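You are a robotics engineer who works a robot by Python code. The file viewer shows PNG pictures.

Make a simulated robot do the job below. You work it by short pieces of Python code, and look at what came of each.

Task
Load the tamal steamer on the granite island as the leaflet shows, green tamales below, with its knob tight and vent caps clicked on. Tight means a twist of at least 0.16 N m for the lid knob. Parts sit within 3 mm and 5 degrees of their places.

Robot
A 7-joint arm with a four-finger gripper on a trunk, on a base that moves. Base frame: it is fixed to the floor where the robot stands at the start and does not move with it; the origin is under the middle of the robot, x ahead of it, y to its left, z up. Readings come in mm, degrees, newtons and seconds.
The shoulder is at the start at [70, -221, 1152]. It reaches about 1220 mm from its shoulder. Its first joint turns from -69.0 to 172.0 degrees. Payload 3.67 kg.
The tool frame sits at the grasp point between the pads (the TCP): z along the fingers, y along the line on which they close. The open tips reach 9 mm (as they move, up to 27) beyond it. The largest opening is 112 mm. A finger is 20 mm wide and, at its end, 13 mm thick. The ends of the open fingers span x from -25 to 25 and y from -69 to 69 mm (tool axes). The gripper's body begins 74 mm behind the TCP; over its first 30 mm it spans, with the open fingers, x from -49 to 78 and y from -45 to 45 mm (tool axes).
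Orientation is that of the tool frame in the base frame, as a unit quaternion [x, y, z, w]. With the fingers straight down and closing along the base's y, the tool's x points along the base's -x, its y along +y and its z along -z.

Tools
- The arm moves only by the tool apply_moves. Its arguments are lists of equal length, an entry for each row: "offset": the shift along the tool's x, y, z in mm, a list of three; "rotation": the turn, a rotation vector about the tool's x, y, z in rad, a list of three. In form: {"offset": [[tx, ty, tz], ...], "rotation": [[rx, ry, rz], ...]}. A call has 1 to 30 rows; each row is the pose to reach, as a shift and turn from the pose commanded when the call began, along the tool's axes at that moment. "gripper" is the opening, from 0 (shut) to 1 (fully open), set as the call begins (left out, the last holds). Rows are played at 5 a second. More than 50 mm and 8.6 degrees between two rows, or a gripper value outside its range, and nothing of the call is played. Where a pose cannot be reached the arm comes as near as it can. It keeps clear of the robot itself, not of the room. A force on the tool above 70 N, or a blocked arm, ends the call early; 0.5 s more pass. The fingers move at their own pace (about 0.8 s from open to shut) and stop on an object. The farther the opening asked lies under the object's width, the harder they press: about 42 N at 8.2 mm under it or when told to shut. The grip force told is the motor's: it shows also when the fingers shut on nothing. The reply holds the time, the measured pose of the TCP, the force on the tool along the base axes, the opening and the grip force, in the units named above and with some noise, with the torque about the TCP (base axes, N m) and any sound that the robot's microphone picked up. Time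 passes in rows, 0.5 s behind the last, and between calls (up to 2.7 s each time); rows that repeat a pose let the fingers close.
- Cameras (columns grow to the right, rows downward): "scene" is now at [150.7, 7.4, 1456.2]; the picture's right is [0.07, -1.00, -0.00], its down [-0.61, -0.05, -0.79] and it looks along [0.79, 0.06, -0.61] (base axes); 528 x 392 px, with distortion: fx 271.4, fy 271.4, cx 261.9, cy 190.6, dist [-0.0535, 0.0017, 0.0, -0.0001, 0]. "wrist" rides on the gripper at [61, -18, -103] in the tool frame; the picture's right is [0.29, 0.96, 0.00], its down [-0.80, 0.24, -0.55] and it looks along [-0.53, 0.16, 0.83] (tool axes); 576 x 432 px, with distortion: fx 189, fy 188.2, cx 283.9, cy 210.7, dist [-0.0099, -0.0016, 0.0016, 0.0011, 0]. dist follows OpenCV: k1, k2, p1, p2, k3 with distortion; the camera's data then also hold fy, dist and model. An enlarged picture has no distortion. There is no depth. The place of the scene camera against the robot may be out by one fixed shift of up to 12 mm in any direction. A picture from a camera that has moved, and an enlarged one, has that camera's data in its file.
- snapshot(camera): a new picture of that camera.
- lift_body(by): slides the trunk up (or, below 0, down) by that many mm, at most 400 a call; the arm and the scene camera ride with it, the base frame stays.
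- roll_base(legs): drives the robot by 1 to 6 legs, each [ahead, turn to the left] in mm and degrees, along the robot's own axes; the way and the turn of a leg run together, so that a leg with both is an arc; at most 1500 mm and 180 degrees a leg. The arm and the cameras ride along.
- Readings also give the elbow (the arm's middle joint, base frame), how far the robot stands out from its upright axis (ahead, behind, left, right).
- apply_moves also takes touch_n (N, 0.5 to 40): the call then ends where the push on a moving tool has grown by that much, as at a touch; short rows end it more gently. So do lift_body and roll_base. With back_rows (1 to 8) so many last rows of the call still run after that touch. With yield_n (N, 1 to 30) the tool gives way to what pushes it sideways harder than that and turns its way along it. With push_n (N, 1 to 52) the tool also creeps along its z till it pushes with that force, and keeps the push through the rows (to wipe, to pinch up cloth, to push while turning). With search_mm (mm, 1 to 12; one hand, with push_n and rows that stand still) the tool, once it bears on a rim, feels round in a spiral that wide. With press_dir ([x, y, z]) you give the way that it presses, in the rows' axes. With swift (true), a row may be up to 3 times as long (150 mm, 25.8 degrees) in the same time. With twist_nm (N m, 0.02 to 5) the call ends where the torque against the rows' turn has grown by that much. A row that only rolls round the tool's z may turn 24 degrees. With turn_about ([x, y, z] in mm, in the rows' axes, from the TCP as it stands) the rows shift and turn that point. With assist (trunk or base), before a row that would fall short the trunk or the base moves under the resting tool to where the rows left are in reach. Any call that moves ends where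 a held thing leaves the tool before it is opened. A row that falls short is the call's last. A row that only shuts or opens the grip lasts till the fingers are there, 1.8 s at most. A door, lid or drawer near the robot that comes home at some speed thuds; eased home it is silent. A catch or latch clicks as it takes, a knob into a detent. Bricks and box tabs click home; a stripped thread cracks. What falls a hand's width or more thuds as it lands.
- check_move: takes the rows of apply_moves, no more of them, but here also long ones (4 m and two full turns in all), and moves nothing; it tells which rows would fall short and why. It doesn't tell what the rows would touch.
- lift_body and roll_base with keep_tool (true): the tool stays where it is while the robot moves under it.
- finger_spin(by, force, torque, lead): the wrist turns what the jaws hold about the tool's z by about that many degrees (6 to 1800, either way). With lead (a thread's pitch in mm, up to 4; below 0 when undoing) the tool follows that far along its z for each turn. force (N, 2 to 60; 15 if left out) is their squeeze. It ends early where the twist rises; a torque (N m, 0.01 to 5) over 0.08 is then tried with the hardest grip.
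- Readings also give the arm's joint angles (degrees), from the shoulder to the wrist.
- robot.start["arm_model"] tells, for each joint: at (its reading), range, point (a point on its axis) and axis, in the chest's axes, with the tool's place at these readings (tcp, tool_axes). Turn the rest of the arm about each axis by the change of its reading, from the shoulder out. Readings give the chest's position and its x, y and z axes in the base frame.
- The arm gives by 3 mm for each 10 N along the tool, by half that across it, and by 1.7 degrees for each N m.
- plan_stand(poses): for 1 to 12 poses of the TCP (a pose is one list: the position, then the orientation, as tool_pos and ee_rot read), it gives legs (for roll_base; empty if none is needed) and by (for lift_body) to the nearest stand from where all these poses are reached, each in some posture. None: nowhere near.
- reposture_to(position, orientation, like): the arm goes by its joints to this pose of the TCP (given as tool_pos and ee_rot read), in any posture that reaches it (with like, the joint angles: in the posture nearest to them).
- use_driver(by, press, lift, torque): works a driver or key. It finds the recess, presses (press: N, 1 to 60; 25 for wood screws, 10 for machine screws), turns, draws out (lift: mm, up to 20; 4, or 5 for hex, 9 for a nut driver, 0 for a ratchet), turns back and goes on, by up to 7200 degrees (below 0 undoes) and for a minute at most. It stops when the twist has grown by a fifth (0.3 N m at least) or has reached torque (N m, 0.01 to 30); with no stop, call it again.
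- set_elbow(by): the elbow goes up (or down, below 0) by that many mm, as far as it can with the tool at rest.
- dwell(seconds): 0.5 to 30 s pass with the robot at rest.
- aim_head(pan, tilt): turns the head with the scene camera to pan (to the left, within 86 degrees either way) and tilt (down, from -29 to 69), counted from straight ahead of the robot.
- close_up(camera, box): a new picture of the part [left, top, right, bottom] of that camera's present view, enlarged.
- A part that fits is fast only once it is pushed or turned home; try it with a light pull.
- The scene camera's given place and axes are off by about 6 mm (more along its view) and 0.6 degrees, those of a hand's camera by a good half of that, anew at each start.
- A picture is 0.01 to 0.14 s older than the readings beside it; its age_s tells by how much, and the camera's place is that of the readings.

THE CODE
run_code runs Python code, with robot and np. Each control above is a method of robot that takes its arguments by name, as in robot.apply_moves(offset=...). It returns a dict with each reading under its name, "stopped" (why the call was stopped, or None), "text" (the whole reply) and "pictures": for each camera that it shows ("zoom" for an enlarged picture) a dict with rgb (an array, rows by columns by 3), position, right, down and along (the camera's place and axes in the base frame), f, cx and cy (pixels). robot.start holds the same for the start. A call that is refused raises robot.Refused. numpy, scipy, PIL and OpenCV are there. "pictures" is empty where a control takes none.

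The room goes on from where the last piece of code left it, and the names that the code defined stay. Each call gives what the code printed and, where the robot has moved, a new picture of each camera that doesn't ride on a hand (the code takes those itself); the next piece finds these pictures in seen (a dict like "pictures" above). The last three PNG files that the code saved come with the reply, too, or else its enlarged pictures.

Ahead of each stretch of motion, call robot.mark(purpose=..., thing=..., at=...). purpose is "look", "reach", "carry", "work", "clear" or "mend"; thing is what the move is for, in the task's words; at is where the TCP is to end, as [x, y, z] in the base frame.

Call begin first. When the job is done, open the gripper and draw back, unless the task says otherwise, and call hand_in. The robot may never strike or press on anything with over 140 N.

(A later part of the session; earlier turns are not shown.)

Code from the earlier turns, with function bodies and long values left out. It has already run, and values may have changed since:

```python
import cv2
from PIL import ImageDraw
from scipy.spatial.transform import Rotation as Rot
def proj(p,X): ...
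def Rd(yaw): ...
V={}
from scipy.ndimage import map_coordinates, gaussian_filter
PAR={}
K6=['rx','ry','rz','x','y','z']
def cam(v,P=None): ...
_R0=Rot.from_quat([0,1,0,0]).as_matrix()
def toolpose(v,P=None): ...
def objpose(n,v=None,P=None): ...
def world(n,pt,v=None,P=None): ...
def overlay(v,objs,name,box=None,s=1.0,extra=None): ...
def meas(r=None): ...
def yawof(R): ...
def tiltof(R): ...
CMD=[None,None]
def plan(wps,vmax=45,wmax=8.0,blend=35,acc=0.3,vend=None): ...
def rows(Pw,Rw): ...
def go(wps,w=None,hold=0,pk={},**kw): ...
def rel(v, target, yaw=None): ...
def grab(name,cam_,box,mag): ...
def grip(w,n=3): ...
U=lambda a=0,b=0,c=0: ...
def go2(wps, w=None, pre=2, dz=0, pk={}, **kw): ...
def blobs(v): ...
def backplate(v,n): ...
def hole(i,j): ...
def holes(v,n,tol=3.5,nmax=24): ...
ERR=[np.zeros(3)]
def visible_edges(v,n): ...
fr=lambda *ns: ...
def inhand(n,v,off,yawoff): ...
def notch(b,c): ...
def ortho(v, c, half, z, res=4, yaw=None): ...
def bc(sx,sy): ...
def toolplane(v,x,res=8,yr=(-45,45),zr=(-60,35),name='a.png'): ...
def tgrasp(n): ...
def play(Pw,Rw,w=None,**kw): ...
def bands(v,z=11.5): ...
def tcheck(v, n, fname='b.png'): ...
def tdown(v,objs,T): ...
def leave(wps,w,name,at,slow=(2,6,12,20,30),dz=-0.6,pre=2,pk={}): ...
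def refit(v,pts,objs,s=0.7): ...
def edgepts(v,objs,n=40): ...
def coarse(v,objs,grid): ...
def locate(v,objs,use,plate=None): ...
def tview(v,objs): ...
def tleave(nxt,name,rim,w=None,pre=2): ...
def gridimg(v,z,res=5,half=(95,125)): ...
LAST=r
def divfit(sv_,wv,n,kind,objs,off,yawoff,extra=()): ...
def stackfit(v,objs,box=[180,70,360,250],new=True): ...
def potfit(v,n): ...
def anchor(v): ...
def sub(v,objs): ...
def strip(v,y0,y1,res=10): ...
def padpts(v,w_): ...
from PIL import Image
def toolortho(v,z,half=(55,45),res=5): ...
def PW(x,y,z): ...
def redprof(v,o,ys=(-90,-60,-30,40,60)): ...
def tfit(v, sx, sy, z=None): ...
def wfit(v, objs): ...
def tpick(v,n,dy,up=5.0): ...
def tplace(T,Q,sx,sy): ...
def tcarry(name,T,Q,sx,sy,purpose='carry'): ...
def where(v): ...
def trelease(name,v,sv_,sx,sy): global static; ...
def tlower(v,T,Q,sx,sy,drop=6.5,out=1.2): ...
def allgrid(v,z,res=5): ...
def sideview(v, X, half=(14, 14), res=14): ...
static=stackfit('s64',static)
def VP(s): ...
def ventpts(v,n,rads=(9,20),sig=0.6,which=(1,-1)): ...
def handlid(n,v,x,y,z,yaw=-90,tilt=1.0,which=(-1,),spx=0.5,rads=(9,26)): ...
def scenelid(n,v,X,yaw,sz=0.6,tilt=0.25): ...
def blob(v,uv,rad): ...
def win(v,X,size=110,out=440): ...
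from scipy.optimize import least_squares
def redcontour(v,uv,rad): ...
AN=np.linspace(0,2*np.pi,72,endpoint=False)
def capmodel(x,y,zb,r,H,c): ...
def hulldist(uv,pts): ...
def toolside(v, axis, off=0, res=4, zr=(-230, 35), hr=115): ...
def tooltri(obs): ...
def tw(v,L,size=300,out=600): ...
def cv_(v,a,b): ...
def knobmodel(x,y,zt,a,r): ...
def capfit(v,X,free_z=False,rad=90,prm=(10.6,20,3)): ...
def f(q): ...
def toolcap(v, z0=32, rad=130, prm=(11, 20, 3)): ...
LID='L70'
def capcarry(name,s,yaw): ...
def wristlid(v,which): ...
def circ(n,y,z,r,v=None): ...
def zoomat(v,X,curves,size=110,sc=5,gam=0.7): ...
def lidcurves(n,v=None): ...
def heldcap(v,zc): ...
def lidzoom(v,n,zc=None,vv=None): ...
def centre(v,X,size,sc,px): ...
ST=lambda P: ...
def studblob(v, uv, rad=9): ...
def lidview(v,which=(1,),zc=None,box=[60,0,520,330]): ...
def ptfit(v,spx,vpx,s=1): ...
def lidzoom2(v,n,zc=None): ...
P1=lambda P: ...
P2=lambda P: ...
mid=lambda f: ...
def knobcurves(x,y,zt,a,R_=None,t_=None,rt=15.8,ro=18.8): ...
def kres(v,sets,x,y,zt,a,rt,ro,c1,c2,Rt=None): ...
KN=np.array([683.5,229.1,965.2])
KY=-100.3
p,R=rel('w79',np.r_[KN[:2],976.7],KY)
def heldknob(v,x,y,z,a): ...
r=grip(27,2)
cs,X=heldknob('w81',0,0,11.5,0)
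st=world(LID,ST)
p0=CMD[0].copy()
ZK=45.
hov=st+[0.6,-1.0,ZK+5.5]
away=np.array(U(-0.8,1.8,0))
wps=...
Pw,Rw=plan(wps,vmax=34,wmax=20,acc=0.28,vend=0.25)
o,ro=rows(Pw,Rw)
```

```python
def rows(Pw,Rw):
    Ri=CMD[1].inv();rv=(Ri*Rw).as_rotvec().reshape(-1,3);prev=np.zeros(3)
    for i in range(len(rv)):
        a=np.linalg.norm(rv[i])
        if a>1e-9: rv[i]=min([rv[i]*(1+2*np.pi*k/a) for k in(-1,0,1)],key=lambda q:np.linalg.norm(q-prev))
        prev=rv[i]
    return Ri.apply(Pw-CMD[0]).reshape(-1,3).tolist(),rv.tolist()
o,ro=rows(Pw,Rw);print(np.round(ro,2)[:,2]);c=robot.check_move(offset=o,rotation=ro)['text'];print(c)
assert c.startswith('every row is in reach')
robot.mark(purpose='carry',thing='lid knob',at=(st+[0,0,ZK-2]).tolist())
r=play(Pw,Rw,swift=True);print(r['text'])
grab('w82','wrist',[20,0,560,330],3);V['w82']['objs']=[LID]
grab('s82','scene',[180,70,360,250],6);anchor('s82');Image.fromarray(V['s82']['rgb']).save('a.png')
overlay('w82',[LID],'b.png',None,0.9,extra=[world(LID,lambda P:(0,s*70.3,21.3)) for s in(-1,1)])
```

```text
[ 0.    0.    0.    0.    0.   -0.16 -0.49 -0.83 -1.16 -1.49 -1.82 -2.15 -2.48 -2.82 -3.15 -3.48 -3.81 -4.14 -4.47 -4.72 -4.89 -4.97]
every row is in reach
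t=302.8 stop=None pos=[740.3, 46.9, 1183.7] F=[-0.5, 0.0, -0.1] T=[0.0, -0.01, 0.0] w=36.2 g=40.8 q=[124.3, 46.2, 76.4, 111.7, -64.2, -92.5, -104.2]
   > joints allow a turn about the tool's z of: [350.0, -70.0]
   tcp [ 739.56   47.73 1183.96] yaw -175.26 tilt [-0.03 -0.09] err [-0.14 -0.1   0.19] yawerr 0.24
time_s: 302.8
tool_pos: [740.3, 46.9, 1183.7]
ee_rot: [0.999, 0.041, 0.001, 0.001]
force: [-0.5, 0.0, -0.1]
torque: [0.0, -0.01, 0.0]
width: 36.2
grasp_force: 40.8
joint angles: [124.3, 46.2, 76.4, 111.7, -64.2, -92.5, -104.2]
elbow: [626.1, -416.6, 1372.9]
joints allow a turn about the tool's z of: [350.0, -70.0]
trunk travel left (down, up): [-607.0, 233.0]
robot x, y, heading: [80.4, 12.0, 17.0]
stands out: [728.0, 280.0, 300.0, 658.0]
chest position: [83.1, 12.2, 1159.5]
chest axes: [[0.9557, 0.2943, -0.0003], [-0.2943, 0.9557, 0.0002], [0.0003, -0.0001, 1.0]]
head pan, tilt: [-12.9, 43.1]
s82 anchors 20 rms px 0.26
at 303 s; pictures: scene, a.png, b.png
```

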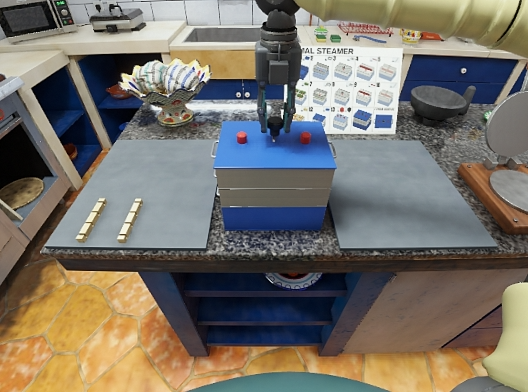

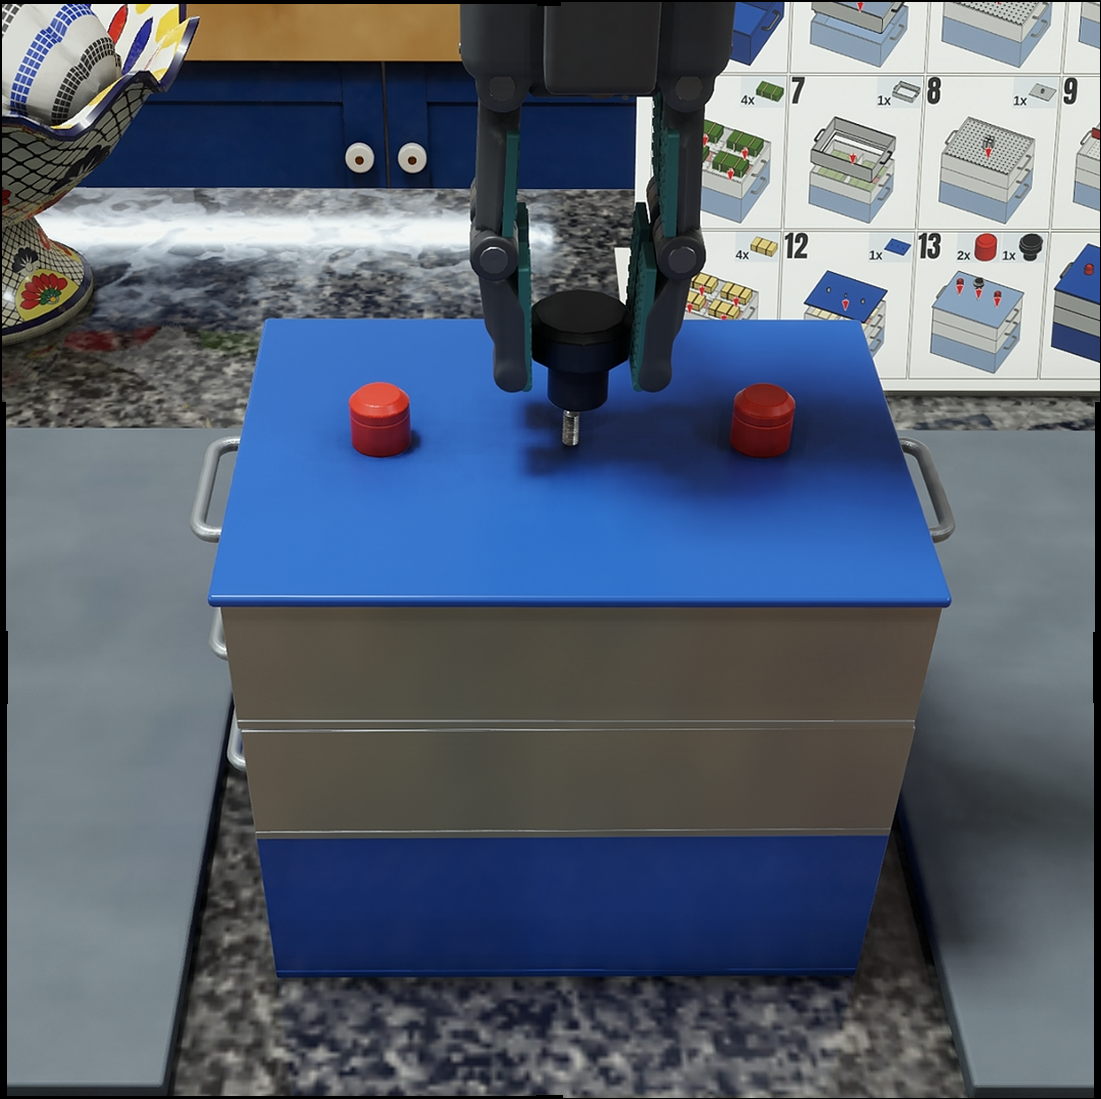

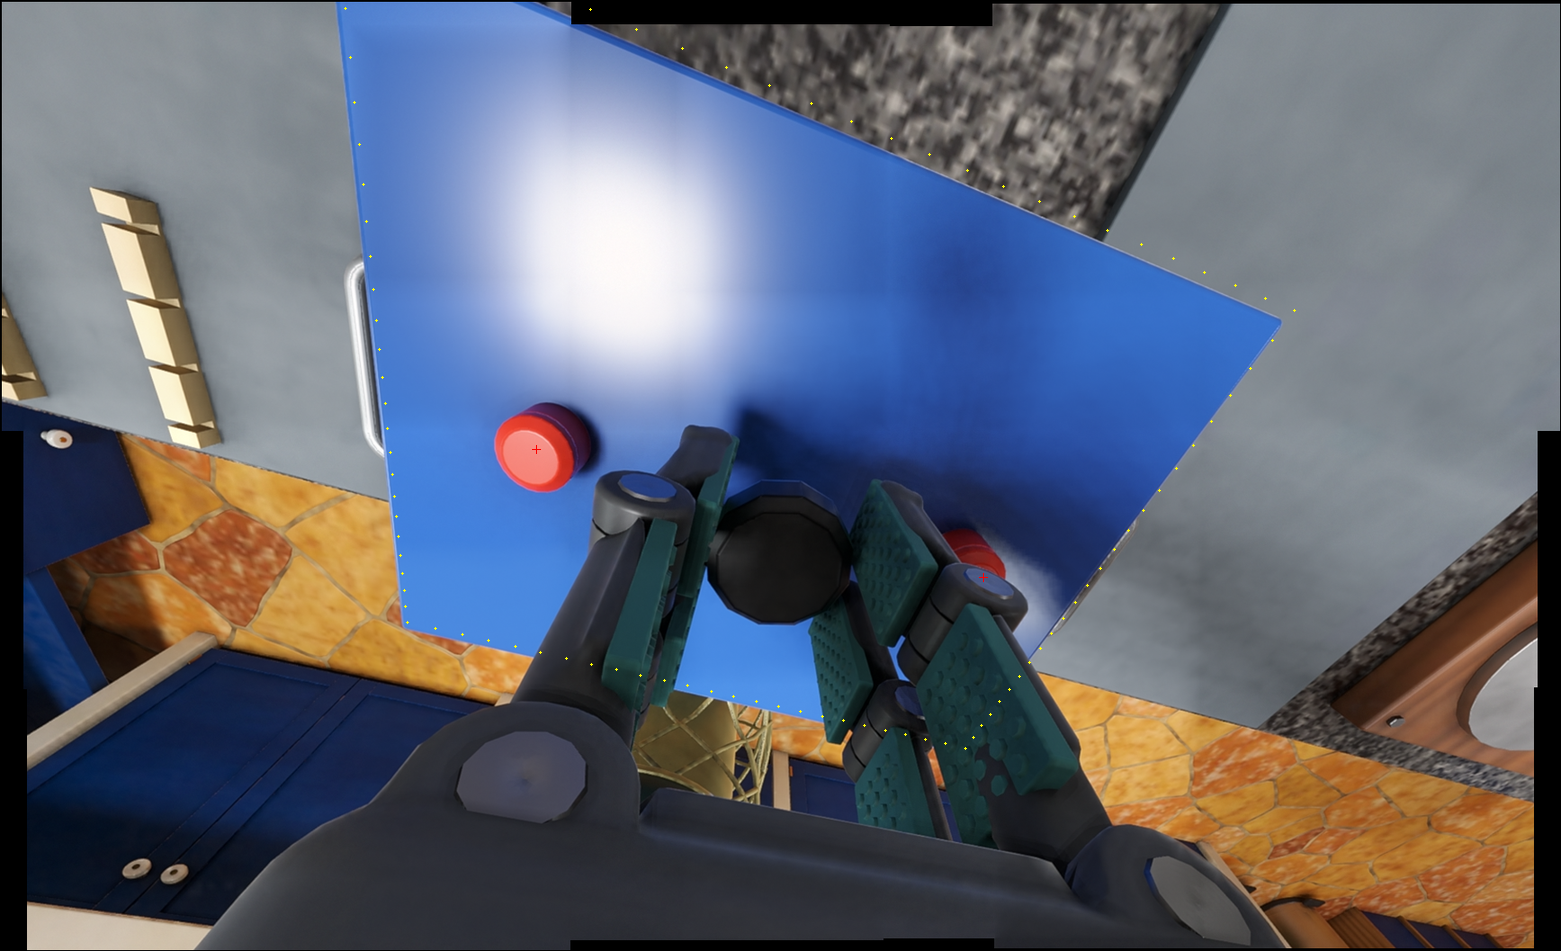

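```python
def roundedges(v,n,W):
    R_,t_=objpose(n,v);cl=R_.T@(cam(v)['position']-t_);hw=(93.,123.);rr=1.8;cnt=0
    for ax in(0,1):
        for s in(-1,1):
            c2=np.array([hw[ax]-rr,-rr]);d=np.array([s*cl[ax],cl[2]])-c2;d/=np.linalg.norm(d);nrm=np.array([d[1],-d[0]])
            if nrm[1]<0: c2[1]=-4+rr
            q=c2+rr*nrm;e=hw[1-ax]-4
            mk=lambda o,q=q,s=s,ax=ax:(lambda P:((s*q[0],o,q[1]) if ax==0 else (o,s*q[0],q[1])))
            A,B=world(n,mk(-e),v),world(n,mk(e),v);X=A+np.linspace(0,1,120)[:,None]*(B-A);c=cam(v);uv=proj(c,X);out=np.zeros(3);out[ax]=s
            uo=proj(c,X+R_@out*0.3)-uv;tg=np.gradient(uv,axis=0);tg/=np.linalg.norm(tg,axis=1)[:,None];N=np.c_[tg[:,1],-tg[:,0]];N*=np.sign((N*uo).sum(1))[:,None]
            im=V[v]['rgb'].astype(float);bl=(im[...,2]-im[...,0])/(im.sum(2)+30);ts=np.arange(-W,W+.01,.25);H_,W_=bl.shape;pts=[]
            for X_,u,nn in zip(X,uv,N):
                if not(30<u[0]<W_-30 and 30<u[1]<H_-30) or (X_-c['position'])@c['along']<20: continue
                P_=u+ts[:,None]*nn;pr=map_coordinates(bl,[P_[:,1],P_[:,0]],order=1);a,b=pr[:6].mean(),pr[-6:].mean()
                if a<0.2 or b>0.08: continue
                lv=b+0.35*(a-b);k=np.where(pr>lv)[0].max()
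                if k<len(ts)-1: pts.append((X_,u+nn*(ts[k]+.25*(pr[k]-lv)/(pr[k]-pr[k+1])),nn))
            yield (ax,s),pts
def lidfit(v,extra=[],z0=None):
    for W in(18,9):
        E=[(k,p) for k,p in roundedges(v,LID,W) if len(p)>5]
        def f(q,verb=False):
            for k,x in zip('xyz',q): PAR[v+'.'+k]=x
            PAR[v+'.rz']=q[3];c=cam(v);o=[]
            for k,p in E:
                r_=((proj(c,np.array([a[0] for a in p]))-np.array([a[1] for a in p]))*np.array([a[2] for a in p])).sum(1);o.append(r_*3/np.sqrt(len(p)))
                if verb: print('  edge',k,len(p),r_.mean().round(2),r_.std().round(2))
            for X,uv,sg in extra:
                o.append((proj(c,X[None])[0]-uv)/sg)
                if verb: print('  pt',(o[-1]*sg).round(2))
            return np.r_[np.concatenate(o),q[3]/0.1]
        s=least_squares(f,[PAR[v+'.'+k] for k in('x','y','z','rz')],loss='soft_l1',diff_step=None,x_scale=1);f(s.x,W==9)
    print(s.x.round(2));R_,t_=toolpose(v);print('stud top in tool frame',(R_.T@(world(LID,ST)-t_)).round(2),'left vent',(R_.T@(world(LID,VP(1))-t_)).round(2),'right vent',(R_.T@(world(LID,VP(-1))-t_)).round(2))
import copy
for v in('w72','w77'):
    keep={k:PAR[v+'.'+k] for k in K6};lidfit(v)
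    for k,x in keep.items(): PAR[v+'.'+k]=x
lidfit('w82')
def knobstem(v,zk):
    R_,t_=toolpose(v);return [(np.c_[r*np.cos(AN),r*np.sin(AN),0*AN+z]@R_.T+t_,(0,255,0)) for r,z in((11,zk),(15.7,11.5))]
Image.fromarray(zoomat('s82',world(LID,lambda P:(0,0,26)),lidcurves(LID)+knobstem('w82',ZK),190,5,0.5)).save('a.png')
cs,X=heldknob('w82',0,0,11.5,0)
Image.fromarray(np.hstack([zoomat('w82',X,cs,200,4,0.45),zoomat('w82',world(LID,lambda P:(0,70,12)),[(circ(LID,70.3,21.3,7.7),(0,255,255)),(circ(LID,70.3,1.3,10.8),(0,255,0))],160,5)])).save('b.png')
```

```text
edge (0, -1) 88 -0.15 0.81
  edge (0, 1) 32 -0.71 1.17
  edge (1, -1) 99 0.2 0.21
  edge (1, 1) 95 0.45 0.22
[-0.98  0.46  3.13 -0.04]
stud top in tool frame [ 3.57 71.63 37.68] left vent [  3.16 141.96  39.35] right vent [ 3.98  1.3  39.45]
  edge (0, -1) 46 0.03 0.47
  edge (0, 1) 84 0.09 0.38
  edge (1, -1) 67 -0.04 0.23
  edge (1, 1) 41 0.02 0.7
[ 0.6   0.88  2.11 -0.08]
stud top in tool frame [  1.8  -69.31  33.98] left vent [ 1.93  1.02 35.63] right vent [   1.69 -139.64   35.78]
  edge (0, -1) 60 -0.4 0.73
  edge (0, 1) 94 -0.09 0.44
  edge (1, -1) 66 0.21 0.33
  edge (1, 1) 111 0.13 0.61
[ 2.6  -2.92  0.27 -0.11]
stud top in tool frame [-2.69 -2.06 49.1 ] left vent [ -2.28 -72.39  50.75] right vent [-3.1  68.27 50.9 ]
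at 303 s; pictures: a.png, b.png
```

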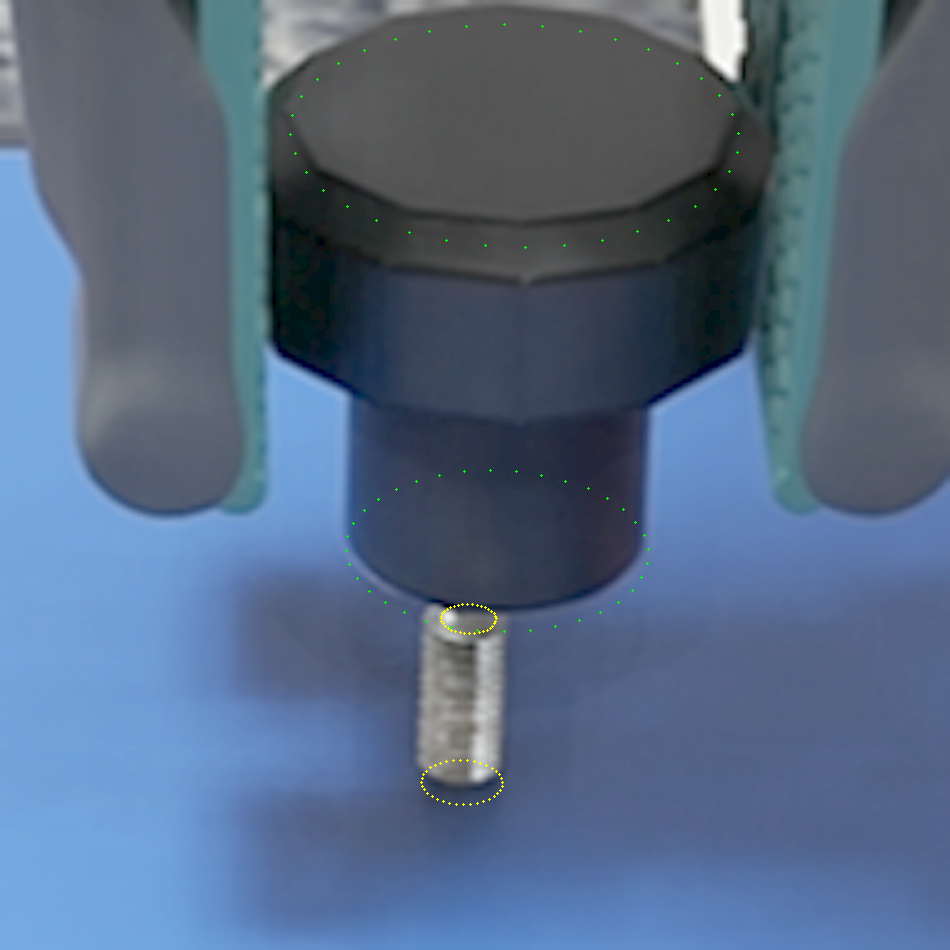

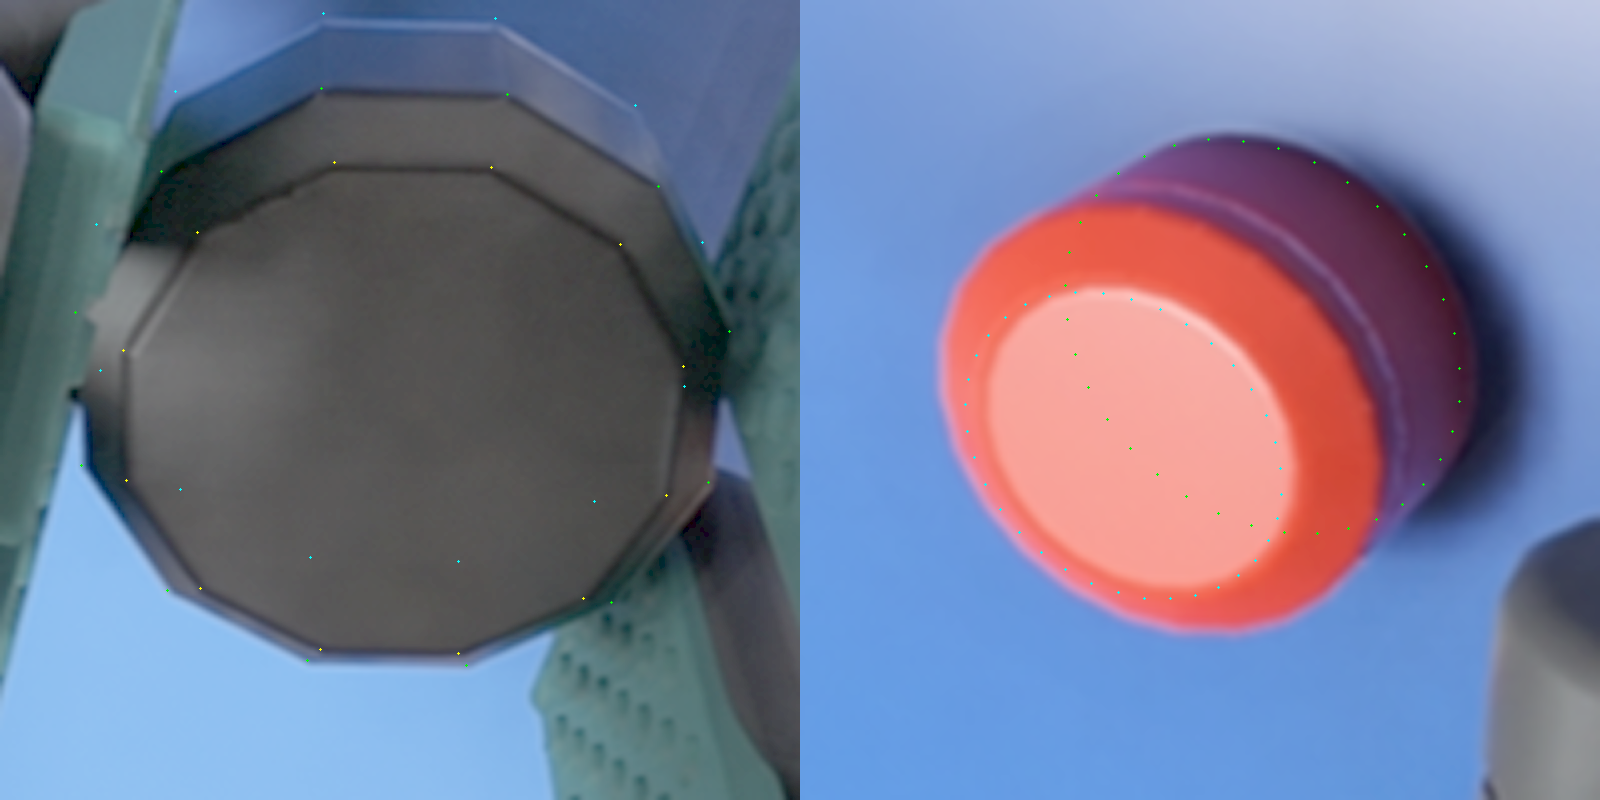

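```python
p0=CMD[0].copy();R0=CMD[1];sh=R0.apply([-2.9,-2.0,0])
Pw=np.array([p0+sh*f+[0,0,-d] for f,d in((0.4,1),(0.8,2.4),(1,3.5))])
r=play(Pw,Rot.concatenate([R0]*len(Pw)),touch_n=3)
def roundedges(v,n,W):
    R_,t_=objpose(n,v);cl=R_.T@(cam(v)['position']-t_);hw=(93.,123.);rr=1.8;top=1.0
    for ax in(0,1):
        for s in(-1,1):
            c2=np.array([hw[ax]-rr,top-rr]);d=np.array([s*cl[ax],cl[2]])-c2;d/=np.linalg.norm(d);nrm=np.array([d[1],-d[0]])
            if nrm[1]<0: c2[1]=top-4+rr
            q=c2+rr*nrm;e=hw[1-ax]-4
            mk=lambda o,q=q,s=s,ax=ax:(lambda P:((s*q[0],o,q[1]) if ax==0 else (o,s*q[0],q[1])))
            A,B=world(n,mk(-e),v),world(n,mk(e),v);X=A+np.linspace(0,1,120)[:,None]*(B-A);c=cam(v);uv=proj(c,X);out=np.zeros(3);out[ax]=s
            uo=proj(c,X+R_@out*0.3)-uv;tg=np.gradient(uv,axis=0);tg/=np.linalg.norm(tg,axis=1)[:,None];N=np.c_[tg[:,1],-tg[:,0]];N*=np.sign((N*uo).sum(1))[:,None]
            im=V[v]['rgb'].astype(float);bl=(im[...,2]-im[...,0])/(im.sum(2)+30);ts=np.arange(-W,W+.01,.25);H_,W_=bl.shape;pts=[]
            for X_,u,nn in zip(X,uv,N):
                if not(30<u[0]<W_-30 and 30<u[1]<H_-30) or (X_-c['position'])@c['along']<20: continue
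                P_=u+ts[:,None]*nn;pr=map_coordinates(bl,[P_[:,1],P_[:,0]],order=1);a,b=pr[:6].mean(),pr[-6:].mean()
                if a<0.2 or b>0.08: continue
                lv=b+0.35*(a-b);k=np.where(pr>lv)[0].max()
                if k<len(ts)-1: pts.append((X_,u+nn*(ts[k]+.25*(pr[k]-lv)/(pr[k]-pr[k+1])),nn))
            yield (ax,s),pts
def knobview(k):
    v='w%d'%k;grab(v,'wrist',[20,0,560,330],3);V[v]['objs']=[LID]
    for a in 'xyz': PAR[v+'.'+a]=PAR['w82.'+a]/2
    lidfit(v);grab('s%d'%k,'scene',[180,70,360,250],6);anchor('s%d'%k)
    Image.fromarray(zoomat('s%d'%k,world(LID,lambda P:(0,0,22)),lidcurves(LID)[4:]+knobstem(v,ZK),190,5,0.5)).save('a.png')
knobview(83)
```

```text
t=303.9 stop=None pos=[737.0, 48.7, 1180.4] F=[0.0, 1.0, -1.1] T=[-0.01, -0.02, -0.01] w=36.2 g=41.5 q=[124.2, 46.1, 76.2, 112.2, -64.3, -92.0, -103.7]
   > joints allow a turn about the tool's z of: [350.0, -70.0]
   tcp [ 737.09   49.72 1180.46] yaw -175.38 tilt [-0.11 -0.21] err [0.59 0.24 0.01] yawerr -0.03
  edge (0, -1) 59 -0.06 0.62
  edge (0, 1) 89 -0.0 0.3
  edge (1, -1) 67 0.07 0.53
  edge (1, 1) 109 0.07 0.66
[ 2.39 -1.07  0.41 -0.15]
stud top in tool frame [ 0.29 -0.05 46.33] left vent [  0.58 -70.38  47.89] right vent [-0.02 70.27 48.2 ]
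s83 anchors 20 rms px 0.26
at 304 s; pictures: scene, a.png
```

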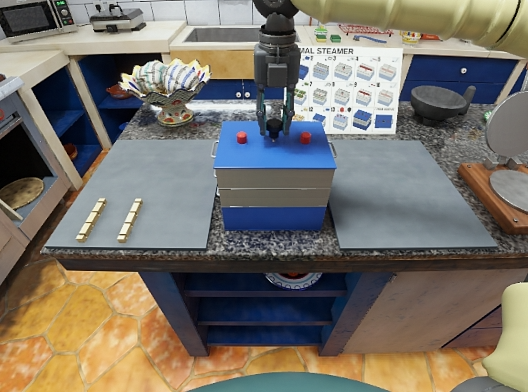

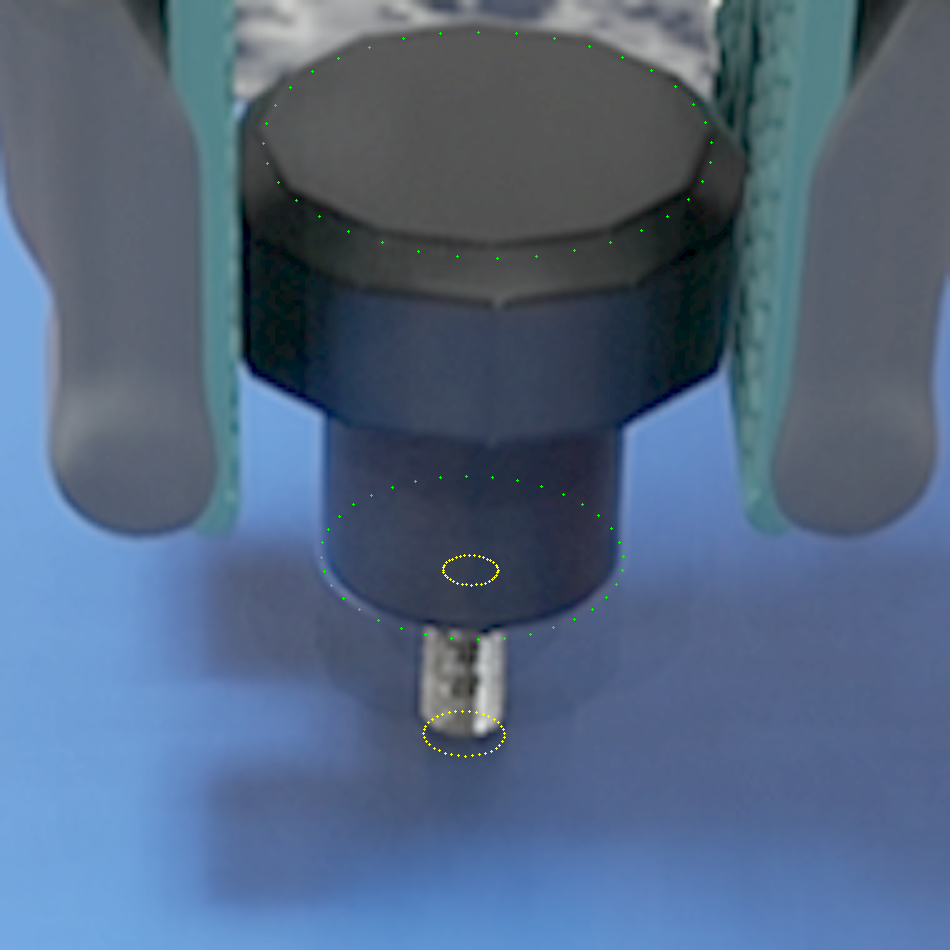

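```python
p0=CMD[0].copy();R0=CMD[1];zstart=LAST['tool_pos'][2]
Pw=np.array([p0+[0,0,-d] for d in(1.5,3,4.5,6,8,10,12,14,16)])
r=play(Pw,Rot.concatenate([R0]*len(Pw)),touch_n=4);print(r['text'].split('joint angles')[0]);print('went down',zstart-r['tool_pos'][2])
knobview(84)
```

```text
t=306.1 stop=stopped in row 9: the force on the tool changed by as much as was asked; the commanded pose now lies on the row's line, as far along as the tool got pos=[738.3, 49.1, 1171.1] F=[-0.8, 1.1, 1.0] T=[0.07, 0.04, -0.01] w=36.2 g=41.3 q=[123.9, 46.2, 75.6, 112.7, -64.8, -91.1, -103.7]
   > joints allow a turn about the tool's z of: [350.0, -70.0]
   > stopped in row 9: the force on the tool changed by as much as was asked; the commanded pose now lies on the row's line, as far along as the tool got
   tcp [ 737.59   50.07 1170.72] yaw -175.47 tilt [-0.11 -0.  ] err [1.08 0.58 6.26] yawerr -0.11
   commanded now [ 736.51   49.49 1170.7 ]
time_s: 306.1
tool_pos: [738.3, 49.1, 1171.1]
ee_rot: [0.999, 0.04, 0.001, 0.0]
force: [-0.8, 1.1, 1.0]
torque: [0.07, 0.04, -0.01]
width: 36.2
grasp_force: 41.3

went down 9.300000000000182
  edge (0, -1) 63 -0.36 0.62
  edge (0, 1) 85 -0.09 0.25
  edge (1, -1) 72 0.15 0.69
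  edge (1, 1) 107 0.09 0.65
[ 2.7  -1.59 -0.11 -0.14]
stud top in tool frame [-0.05  0.18 36.28] left vent [  0.14 -70.15  37.86] right vent [-0.24 70.5  38.14]
s84 anchors 20 rms px 0.26
at 306 s; pictures: scene, a.png
```

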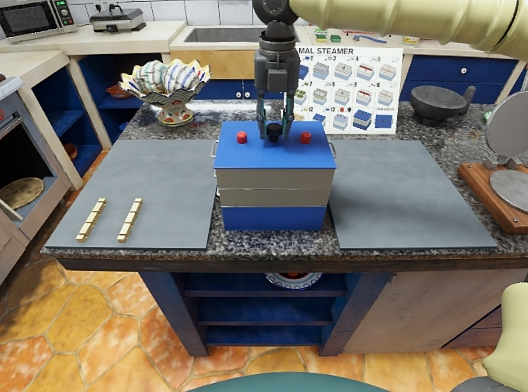

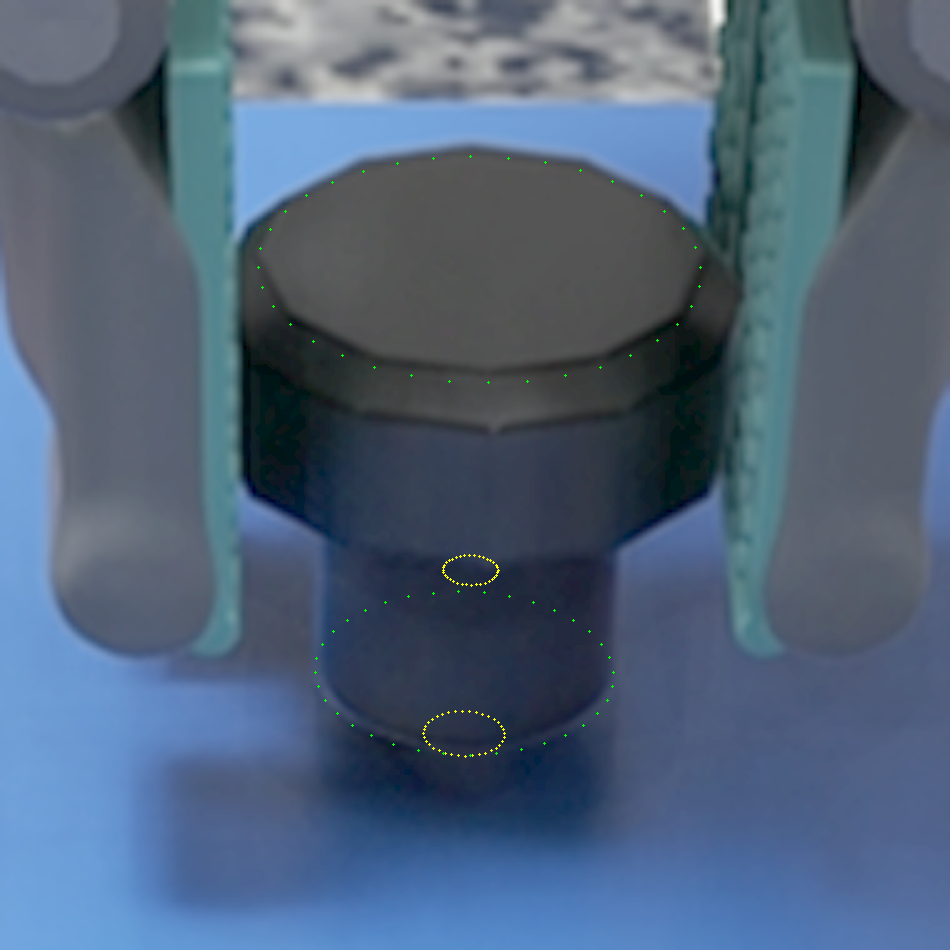

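```python
robot.mark(purpose='work',thing='lid knob',at=(st+[0,0,ZK-13]).tolist())
def turn(degs,**kw):
    global LAST
    r=robot.apply_moves(offset=[[0,0,0]]*len(degs),rotation=[[0,0,float(np.radians(d))] for d in degs],**kw);LAST=r
    p,R=meas();CMD[0]=(p+np.array(r['tool_pos']))/2;CMD[1]=R;ERR[0]=np.zeros(3);print(r['text']);print('yaw',round(yawof(R),1),'tilt',tiltof(R));return r
r=turn(list(np.cumsum([8,14]+[20]*9+[14,8])),push_n=4,twist_nm=0.1)
knobview(85)
```

```text
time_s: 309.7
tool_pos: [738.8, 49.9, 1169.8]
ee_rot: [0.338, 0.941, 0.0, 0.0]
force: [-0.6, -1.0, 2.7]
torque: [-0.05, 0.01, 0.02]
width: 36.2
grasp_force: 41.5
joint angles: [156.9, 24.8, 29.2, 112.7, -36.5, -62.3, 96.7]
elbow: [484.6, -307.0, 1587.4]
joints allow a turn about the tool's z of: [120.0, -290.0]
trunk travel left (down, up): [-608.0, 232.0]
robot x, y, heading: [80.4, 12.0, 17.0]
stands out: [704.0, 280.0, 300.0, 514.0]
chest position: [82.7, 11.9, 1159.4]
chest axes: [[0.9557, 0.2943, 0.0002], [-0.2943, 0.9557, 0.0003], [-0.0001, -0.0004, 1.0]]
head pan, tilt: [-12.9, 43.1]
yaw -39.5 tilt [ 0.03 -0.01]
  edge (0, -1) 50 -0.02 0.76
  edge (0, 1) 76 0.06 0.41
  edge (1, -1) 67 -0.03 0.45
  edge (1, 1) 95 0.06 0.7
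[ 1.63  1.29  2.39 -0.46]
stud top in tool frame [-0.16 -0.35 35.66] left vent [48.36 50.57 37.04] right vent [-48.68 -51.26  37.73]
s85 anchors 21 rms px 0.9
at 310 s; pictures: scene, a.png
```

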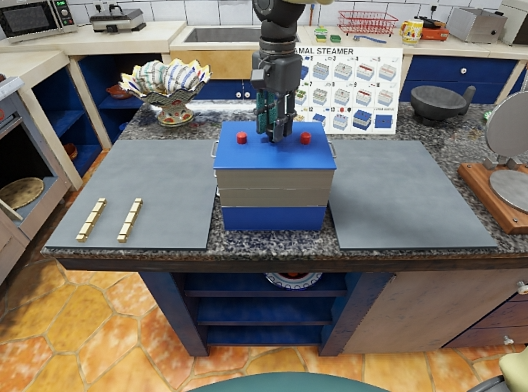

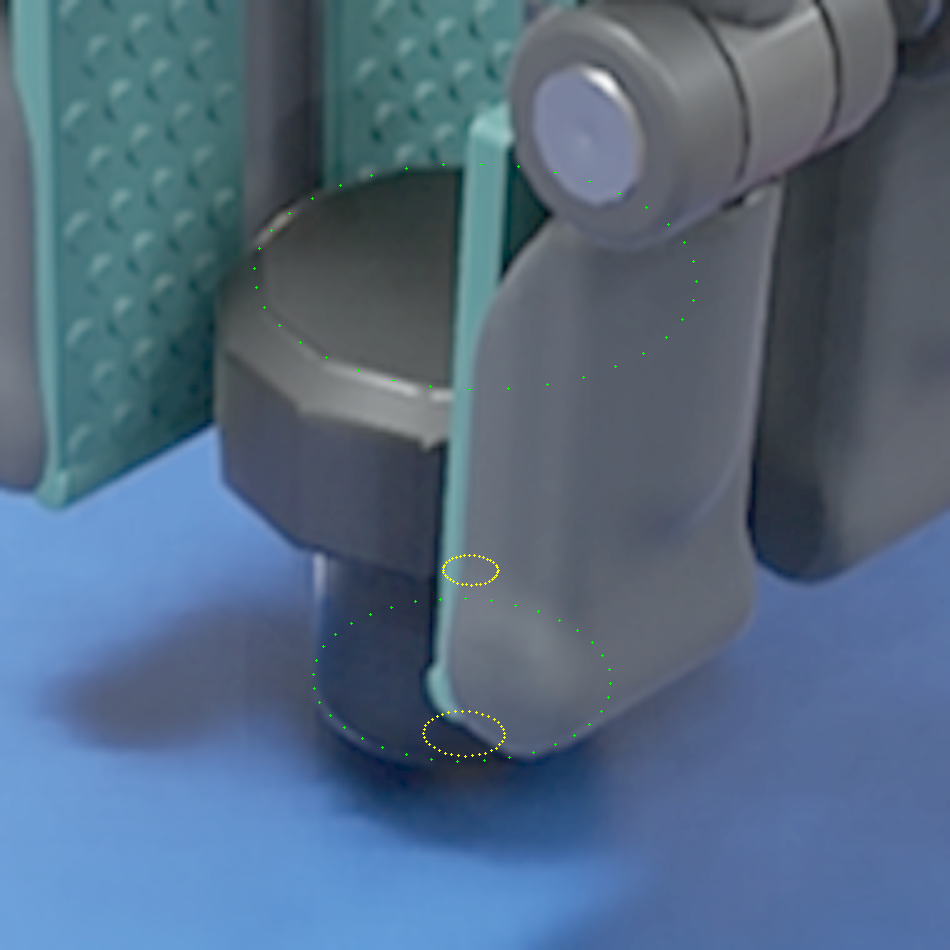

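```python
r=robot.finger_spin(by=1440,force=18,torque=0.24,lead=1.3);LAST=r;print(r['text'])
p,R=meas();CMD[0]=(p+np.array(r['tool_pos']))/2;CMD[1]=R;ERR[0]=np.zeros(3);print('yaw',round(yawof(R),1),'tilt',tiltof(R))
knobview(86);Image.fromarray(V['s86']['rgb']).save('b.png')
```

```text
time_s: 368.5
tool_pos: [737.7, 52.1, 1167.1]
ee_rot: [-0.561, 0.828, -0.005, -0.004]
force: [-0.2, 1.2, 1.7]
mean force: [-0.3, 0.08, 0.05]
torque: [0.0, 0.0, 0.0]
width: 53.6
grasp_force: 0.1
joint angles: [145.4, 36.5, 46.7, 112.6, -51.6, -74.2, 2.3]
elbow: [555.8, -375.7, 1504.9]
trunk travel left (down, up): [-608.0, 232.0]
robot x, y, heading: [80.4, 12.0, 17.0]
stands out: [701.0, 280.0, 300.0, 604.0]
chest position: [83.4, 12.2, 1159.6]
chest axes: [[0.9557, 0.2943, -0.0002], [-0.2943, 0.9557, 0.0004], [0.0003, -0.0003, 1.0]]
head pan, tilt: [-12.9, 43.1]
fingers rolled: 792.0
strokes: 6
yaw 68.3 tilt [-0.69  0.1 ]
  edge (0, -1) 53 -0.09 1.13
  edge (0, 1) 66 0.03 0.42
  edge (1, 1) 72 0.24 1.64
[-1.09 -1.88  0.8   0.05]
stud top in tool frame [ 0.29 -0.17 32.77] left vent [-62.81  30.91  33.56] right vent [ 63.35 -31.25  35.42]
s86 anchors 20 rms px 0.84
at 369 s; pictures: scene, a.png, b.png
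```

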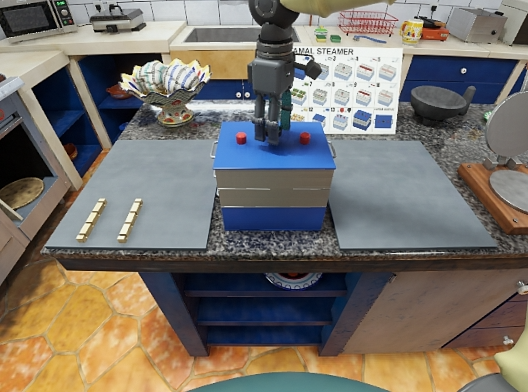

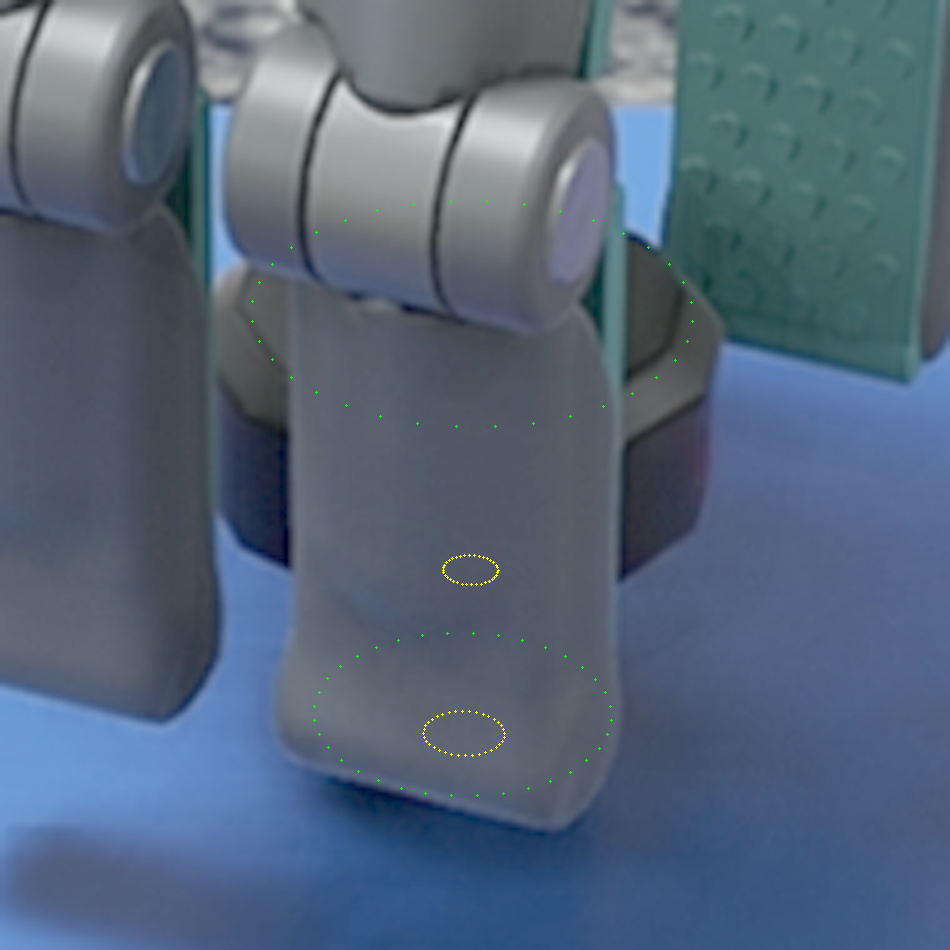

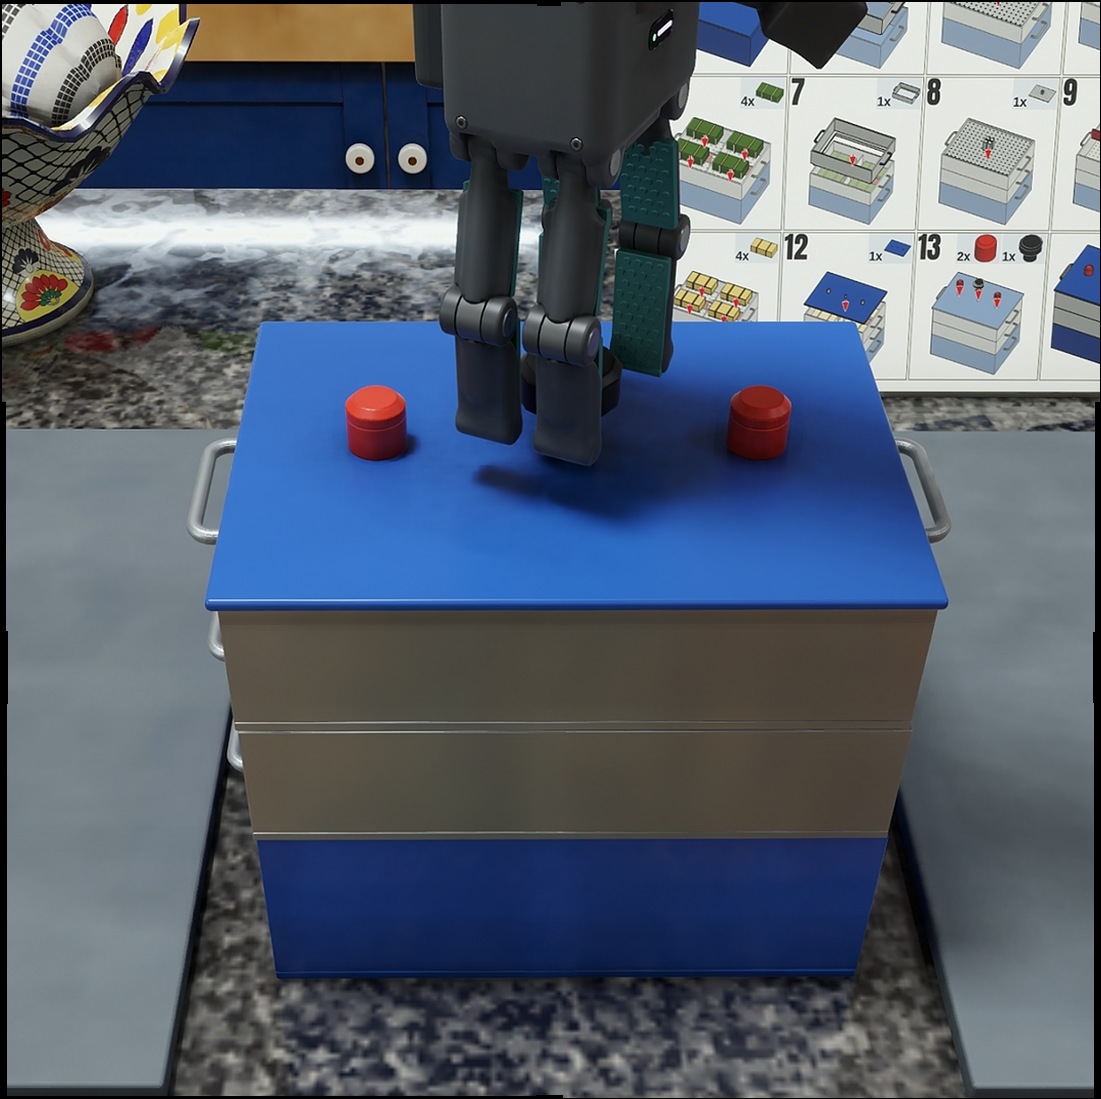

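```python
print(r['stopped'],[k for k in r])
def front(v,y0,y1,z0,z1,res=10,x=-89.):
    ys=np.arange(y1*res,y0*res,-1)/res;zs=np.arange(z1*res,z0*res,-1)/res;Z,Y=np.meshgrid(zs,ys,indexing='ij')
    a=np.radians(PAR['pot.yaw']+0.37);c=PW(1.2,-1.0,0);X=np.stack([c[0]+x*np.cos(a)-Y*np.sin(a),c[1]+x*np.sin(a)+Y*np.cos(a),Z],-1).reshape(-1,3)
    uv=proj(cam(v),X).reshape(len(zs),len(ys),2).astype(np.float32);return cv2.remap(V[v]['rgb'],uv[...,0],uv[...,1],cv2.INTER_CUBIC),ys,zs
def sides(v):
    out={}
    for nm,(za,zb) in dict(pot=(935,975),t1=(1008,1030),t2=(1064,1085),lid=(1114.6,1116.2)).items():
        e=[]
        for s in(1,-1):
            im,ys,zs=front(v,*sorted((s*115,s*129)),za,zb,x=-90);pr=cv2.GaussianBlur(im.astype(np.float32),(0,0),1.5).mean(0);g=np.linalg.norm(np.gradient(pr,axis=0),axis=1);k=g[5:-5].argmax()+5;sl=slice(k-4,k+5);w_=g[sl]**4;e.append((ys[sl]*w_).sum()/w_.sum())
        out[nm]=(round((e[0]+e[1])/2,2),round(e[0]-e[1],1))
    return out
for v in('s43','s64','s70','s79','s84','s85','s86'): print(v,sides(v))
Image.fromarray(np.hstack([np.hstack([front(v,108,132,915,1125,5,-90)[0],front(v,-132,-108,915,1125,5,-90)[0],np.zeros((1050,20,3),'uint8')]) for v in('s70','s84','s85','s86')])).save('a.png')
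```

```text
None ['stopped', 'text', 'time_s', 'tool_pos', 'ee_rot', 'force', 'mean force', 'torque', 'width', 'grasp_force', 'joint angles', 'elbow', 'trunk travel left (down, up)', 'robot x, y, heading', 'stands out', 'chest position', 'chest axes', 'head pan, tilt', 'fingers rolled', 'strokes', 'pictures']
s43 {'pot': (np.float64(0.07), np.float64(239.8)), 't1': (np.float64(0.27), np.float64(240.1)), 't2': (np.float64(0.72), np.float64(239.6)), 'lid': (np.float64(-1.96), np.float64(244.4))}
s64 {'pot': (np.float64(0.03), np.float64(239.8)), 't1': (np.float64(0.24), np.float64(240.2)), 't2': (np.float64(0.7), np.float64(239.8)), 'lid': (np.float64(1.02), np.float64(239.9))}
s70 {'pot': (np.float64(0.16), np.float64(239.6)), 't1': (np.float64(0.3), np.float64(240.1)), 't2': (np.float64(0.91), np.float64(240.0)), 'lid': (np.float64(1.31), np.float64(247.5))}
s79 {'pot': (np.float64(0.26), np.float64(240.0)), 't1': (np.float64(0.34), np.float64(240.1)), 't2': (np.float64(2.29), np.float64(242.2)), 'lid': (np.float64(1.6), np.float64(245.8))}
s84 {'pot': (np.float64(0.03), np.float64(239.8)), 't1': (np.float64(0.25), np.float64(240.2)), 't2': (np.float64(0.88), np.float64(239.7)), 'lid': (np.float64(-0.14), np.float64(242.2))}
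s85 {'pot': (np.float64(0.05), np.float64(239.8)), 't1': (np.float64(0.26), np.float64(240.2)), 't2': (np.float64(0.88), np.float64(239.8)), 'lid': (np.float64(1.58), np.float64(246.8))}
s86 {'pot': (np.float64(0.11), np.float64(239.7)), 't1': (np.float64(1.14), np.float64(240.4)), 't2': (np.float64(1.95), np.float64(239.5)), 'lid': (np.float64(2.48), np.float64(246.3))}
at 369 s; pictures: a.png
```

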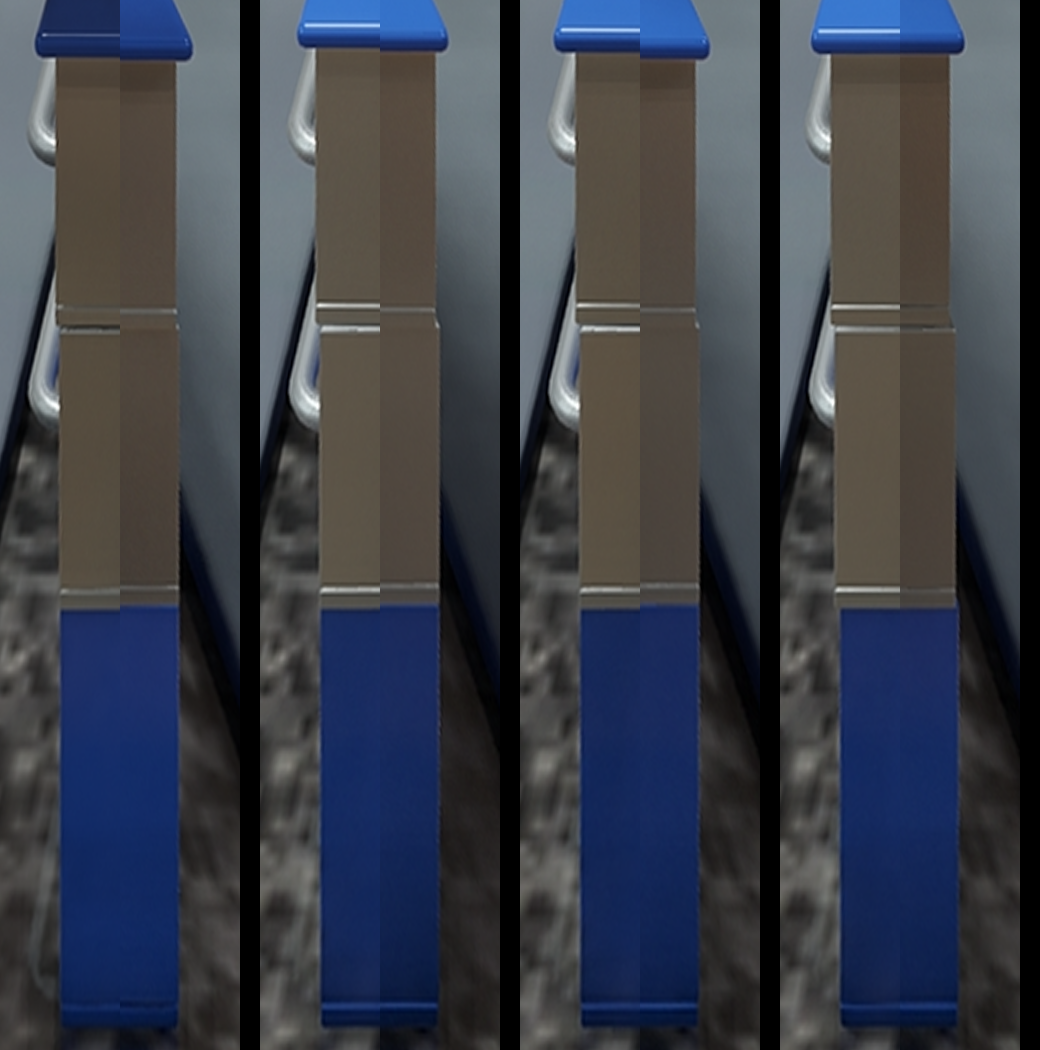

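```python
def truep(X):
    a=np.radians(PAR['pot.yaw']+0.37);d=np.array(X)[:2]-PW(1.2,-1.0,0)[:2];return np.array([d[0]*np.cos(a)+d[1]*np.sin(a),-d[0]*np.sin(a)+d[1]*np.cos(a)]).round(2)
for n in('t1_s29','q1_s29','R1_s29','W1_s29',*static[1:5],LID): print(n,truep([PAR[n+'.x'],PAR[n+'.y']]),round((PAR[n+'.yaw']-PAR['pot.yaw']-0.37+45)%90-45,2))
def allgrid(v,z,res=5,hw=25.5):
    half=(95,125);im,bk=ortho(v,PW(1.2,-1.0,0),half,z,res,PAR['pot.yaw']+0.37);im=Image.fromarray(im);d=ImageDraw.Draw(im)
    for sx in(-1,1):
        for sy in(-1,1):
            for a in(-hw,hw):
                for b in(-20,20):
                    u=(half[1]-(sy*62+b))*res;w=(half[0]-(sx*44.5+a))*res
                    d.line([u-8,w,u+8,w],fill=(255,0,255));d.line([u,w-8,u,w+8],fill=(255,0,255))
    return im
z1=PAR['q1_s29.z'];print(z1,sides('s29'))
allgrid('s29',z1+25.5,hw=22.8).save('a.png');allgrid('w31',z1+25.5,hw=22.8).save('b.png')
```

```text
t1_s29 [-0.77  0.43] 0.22
q1_s29 [-0.66  2.17] -0.03
R1_s29 [0.45 0.78] -2.05
W1_s29 [-2.61  1.04] -0.06
t2_s64 [-0.45  0.71] -0.18
q2_s64 [0.43 1.53] -0.23
R2_s64 [0.39 1.63] -2.47
W2_s64 [-1.79  1.52] -0.01
L70 [0.34 1.29] -0.16
1011.2310226687124 {'pot': (np.float64(0.01), np.float64(239.8)), 't1': (np.float64(0.19), np.float64(240.2)), 't2': (np.float64(0.41), np.float64(236.1)), 'lid': (np.float64(3.55), np.float64(237.6))}
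at 369 s; pictures: a.png, b.png
```

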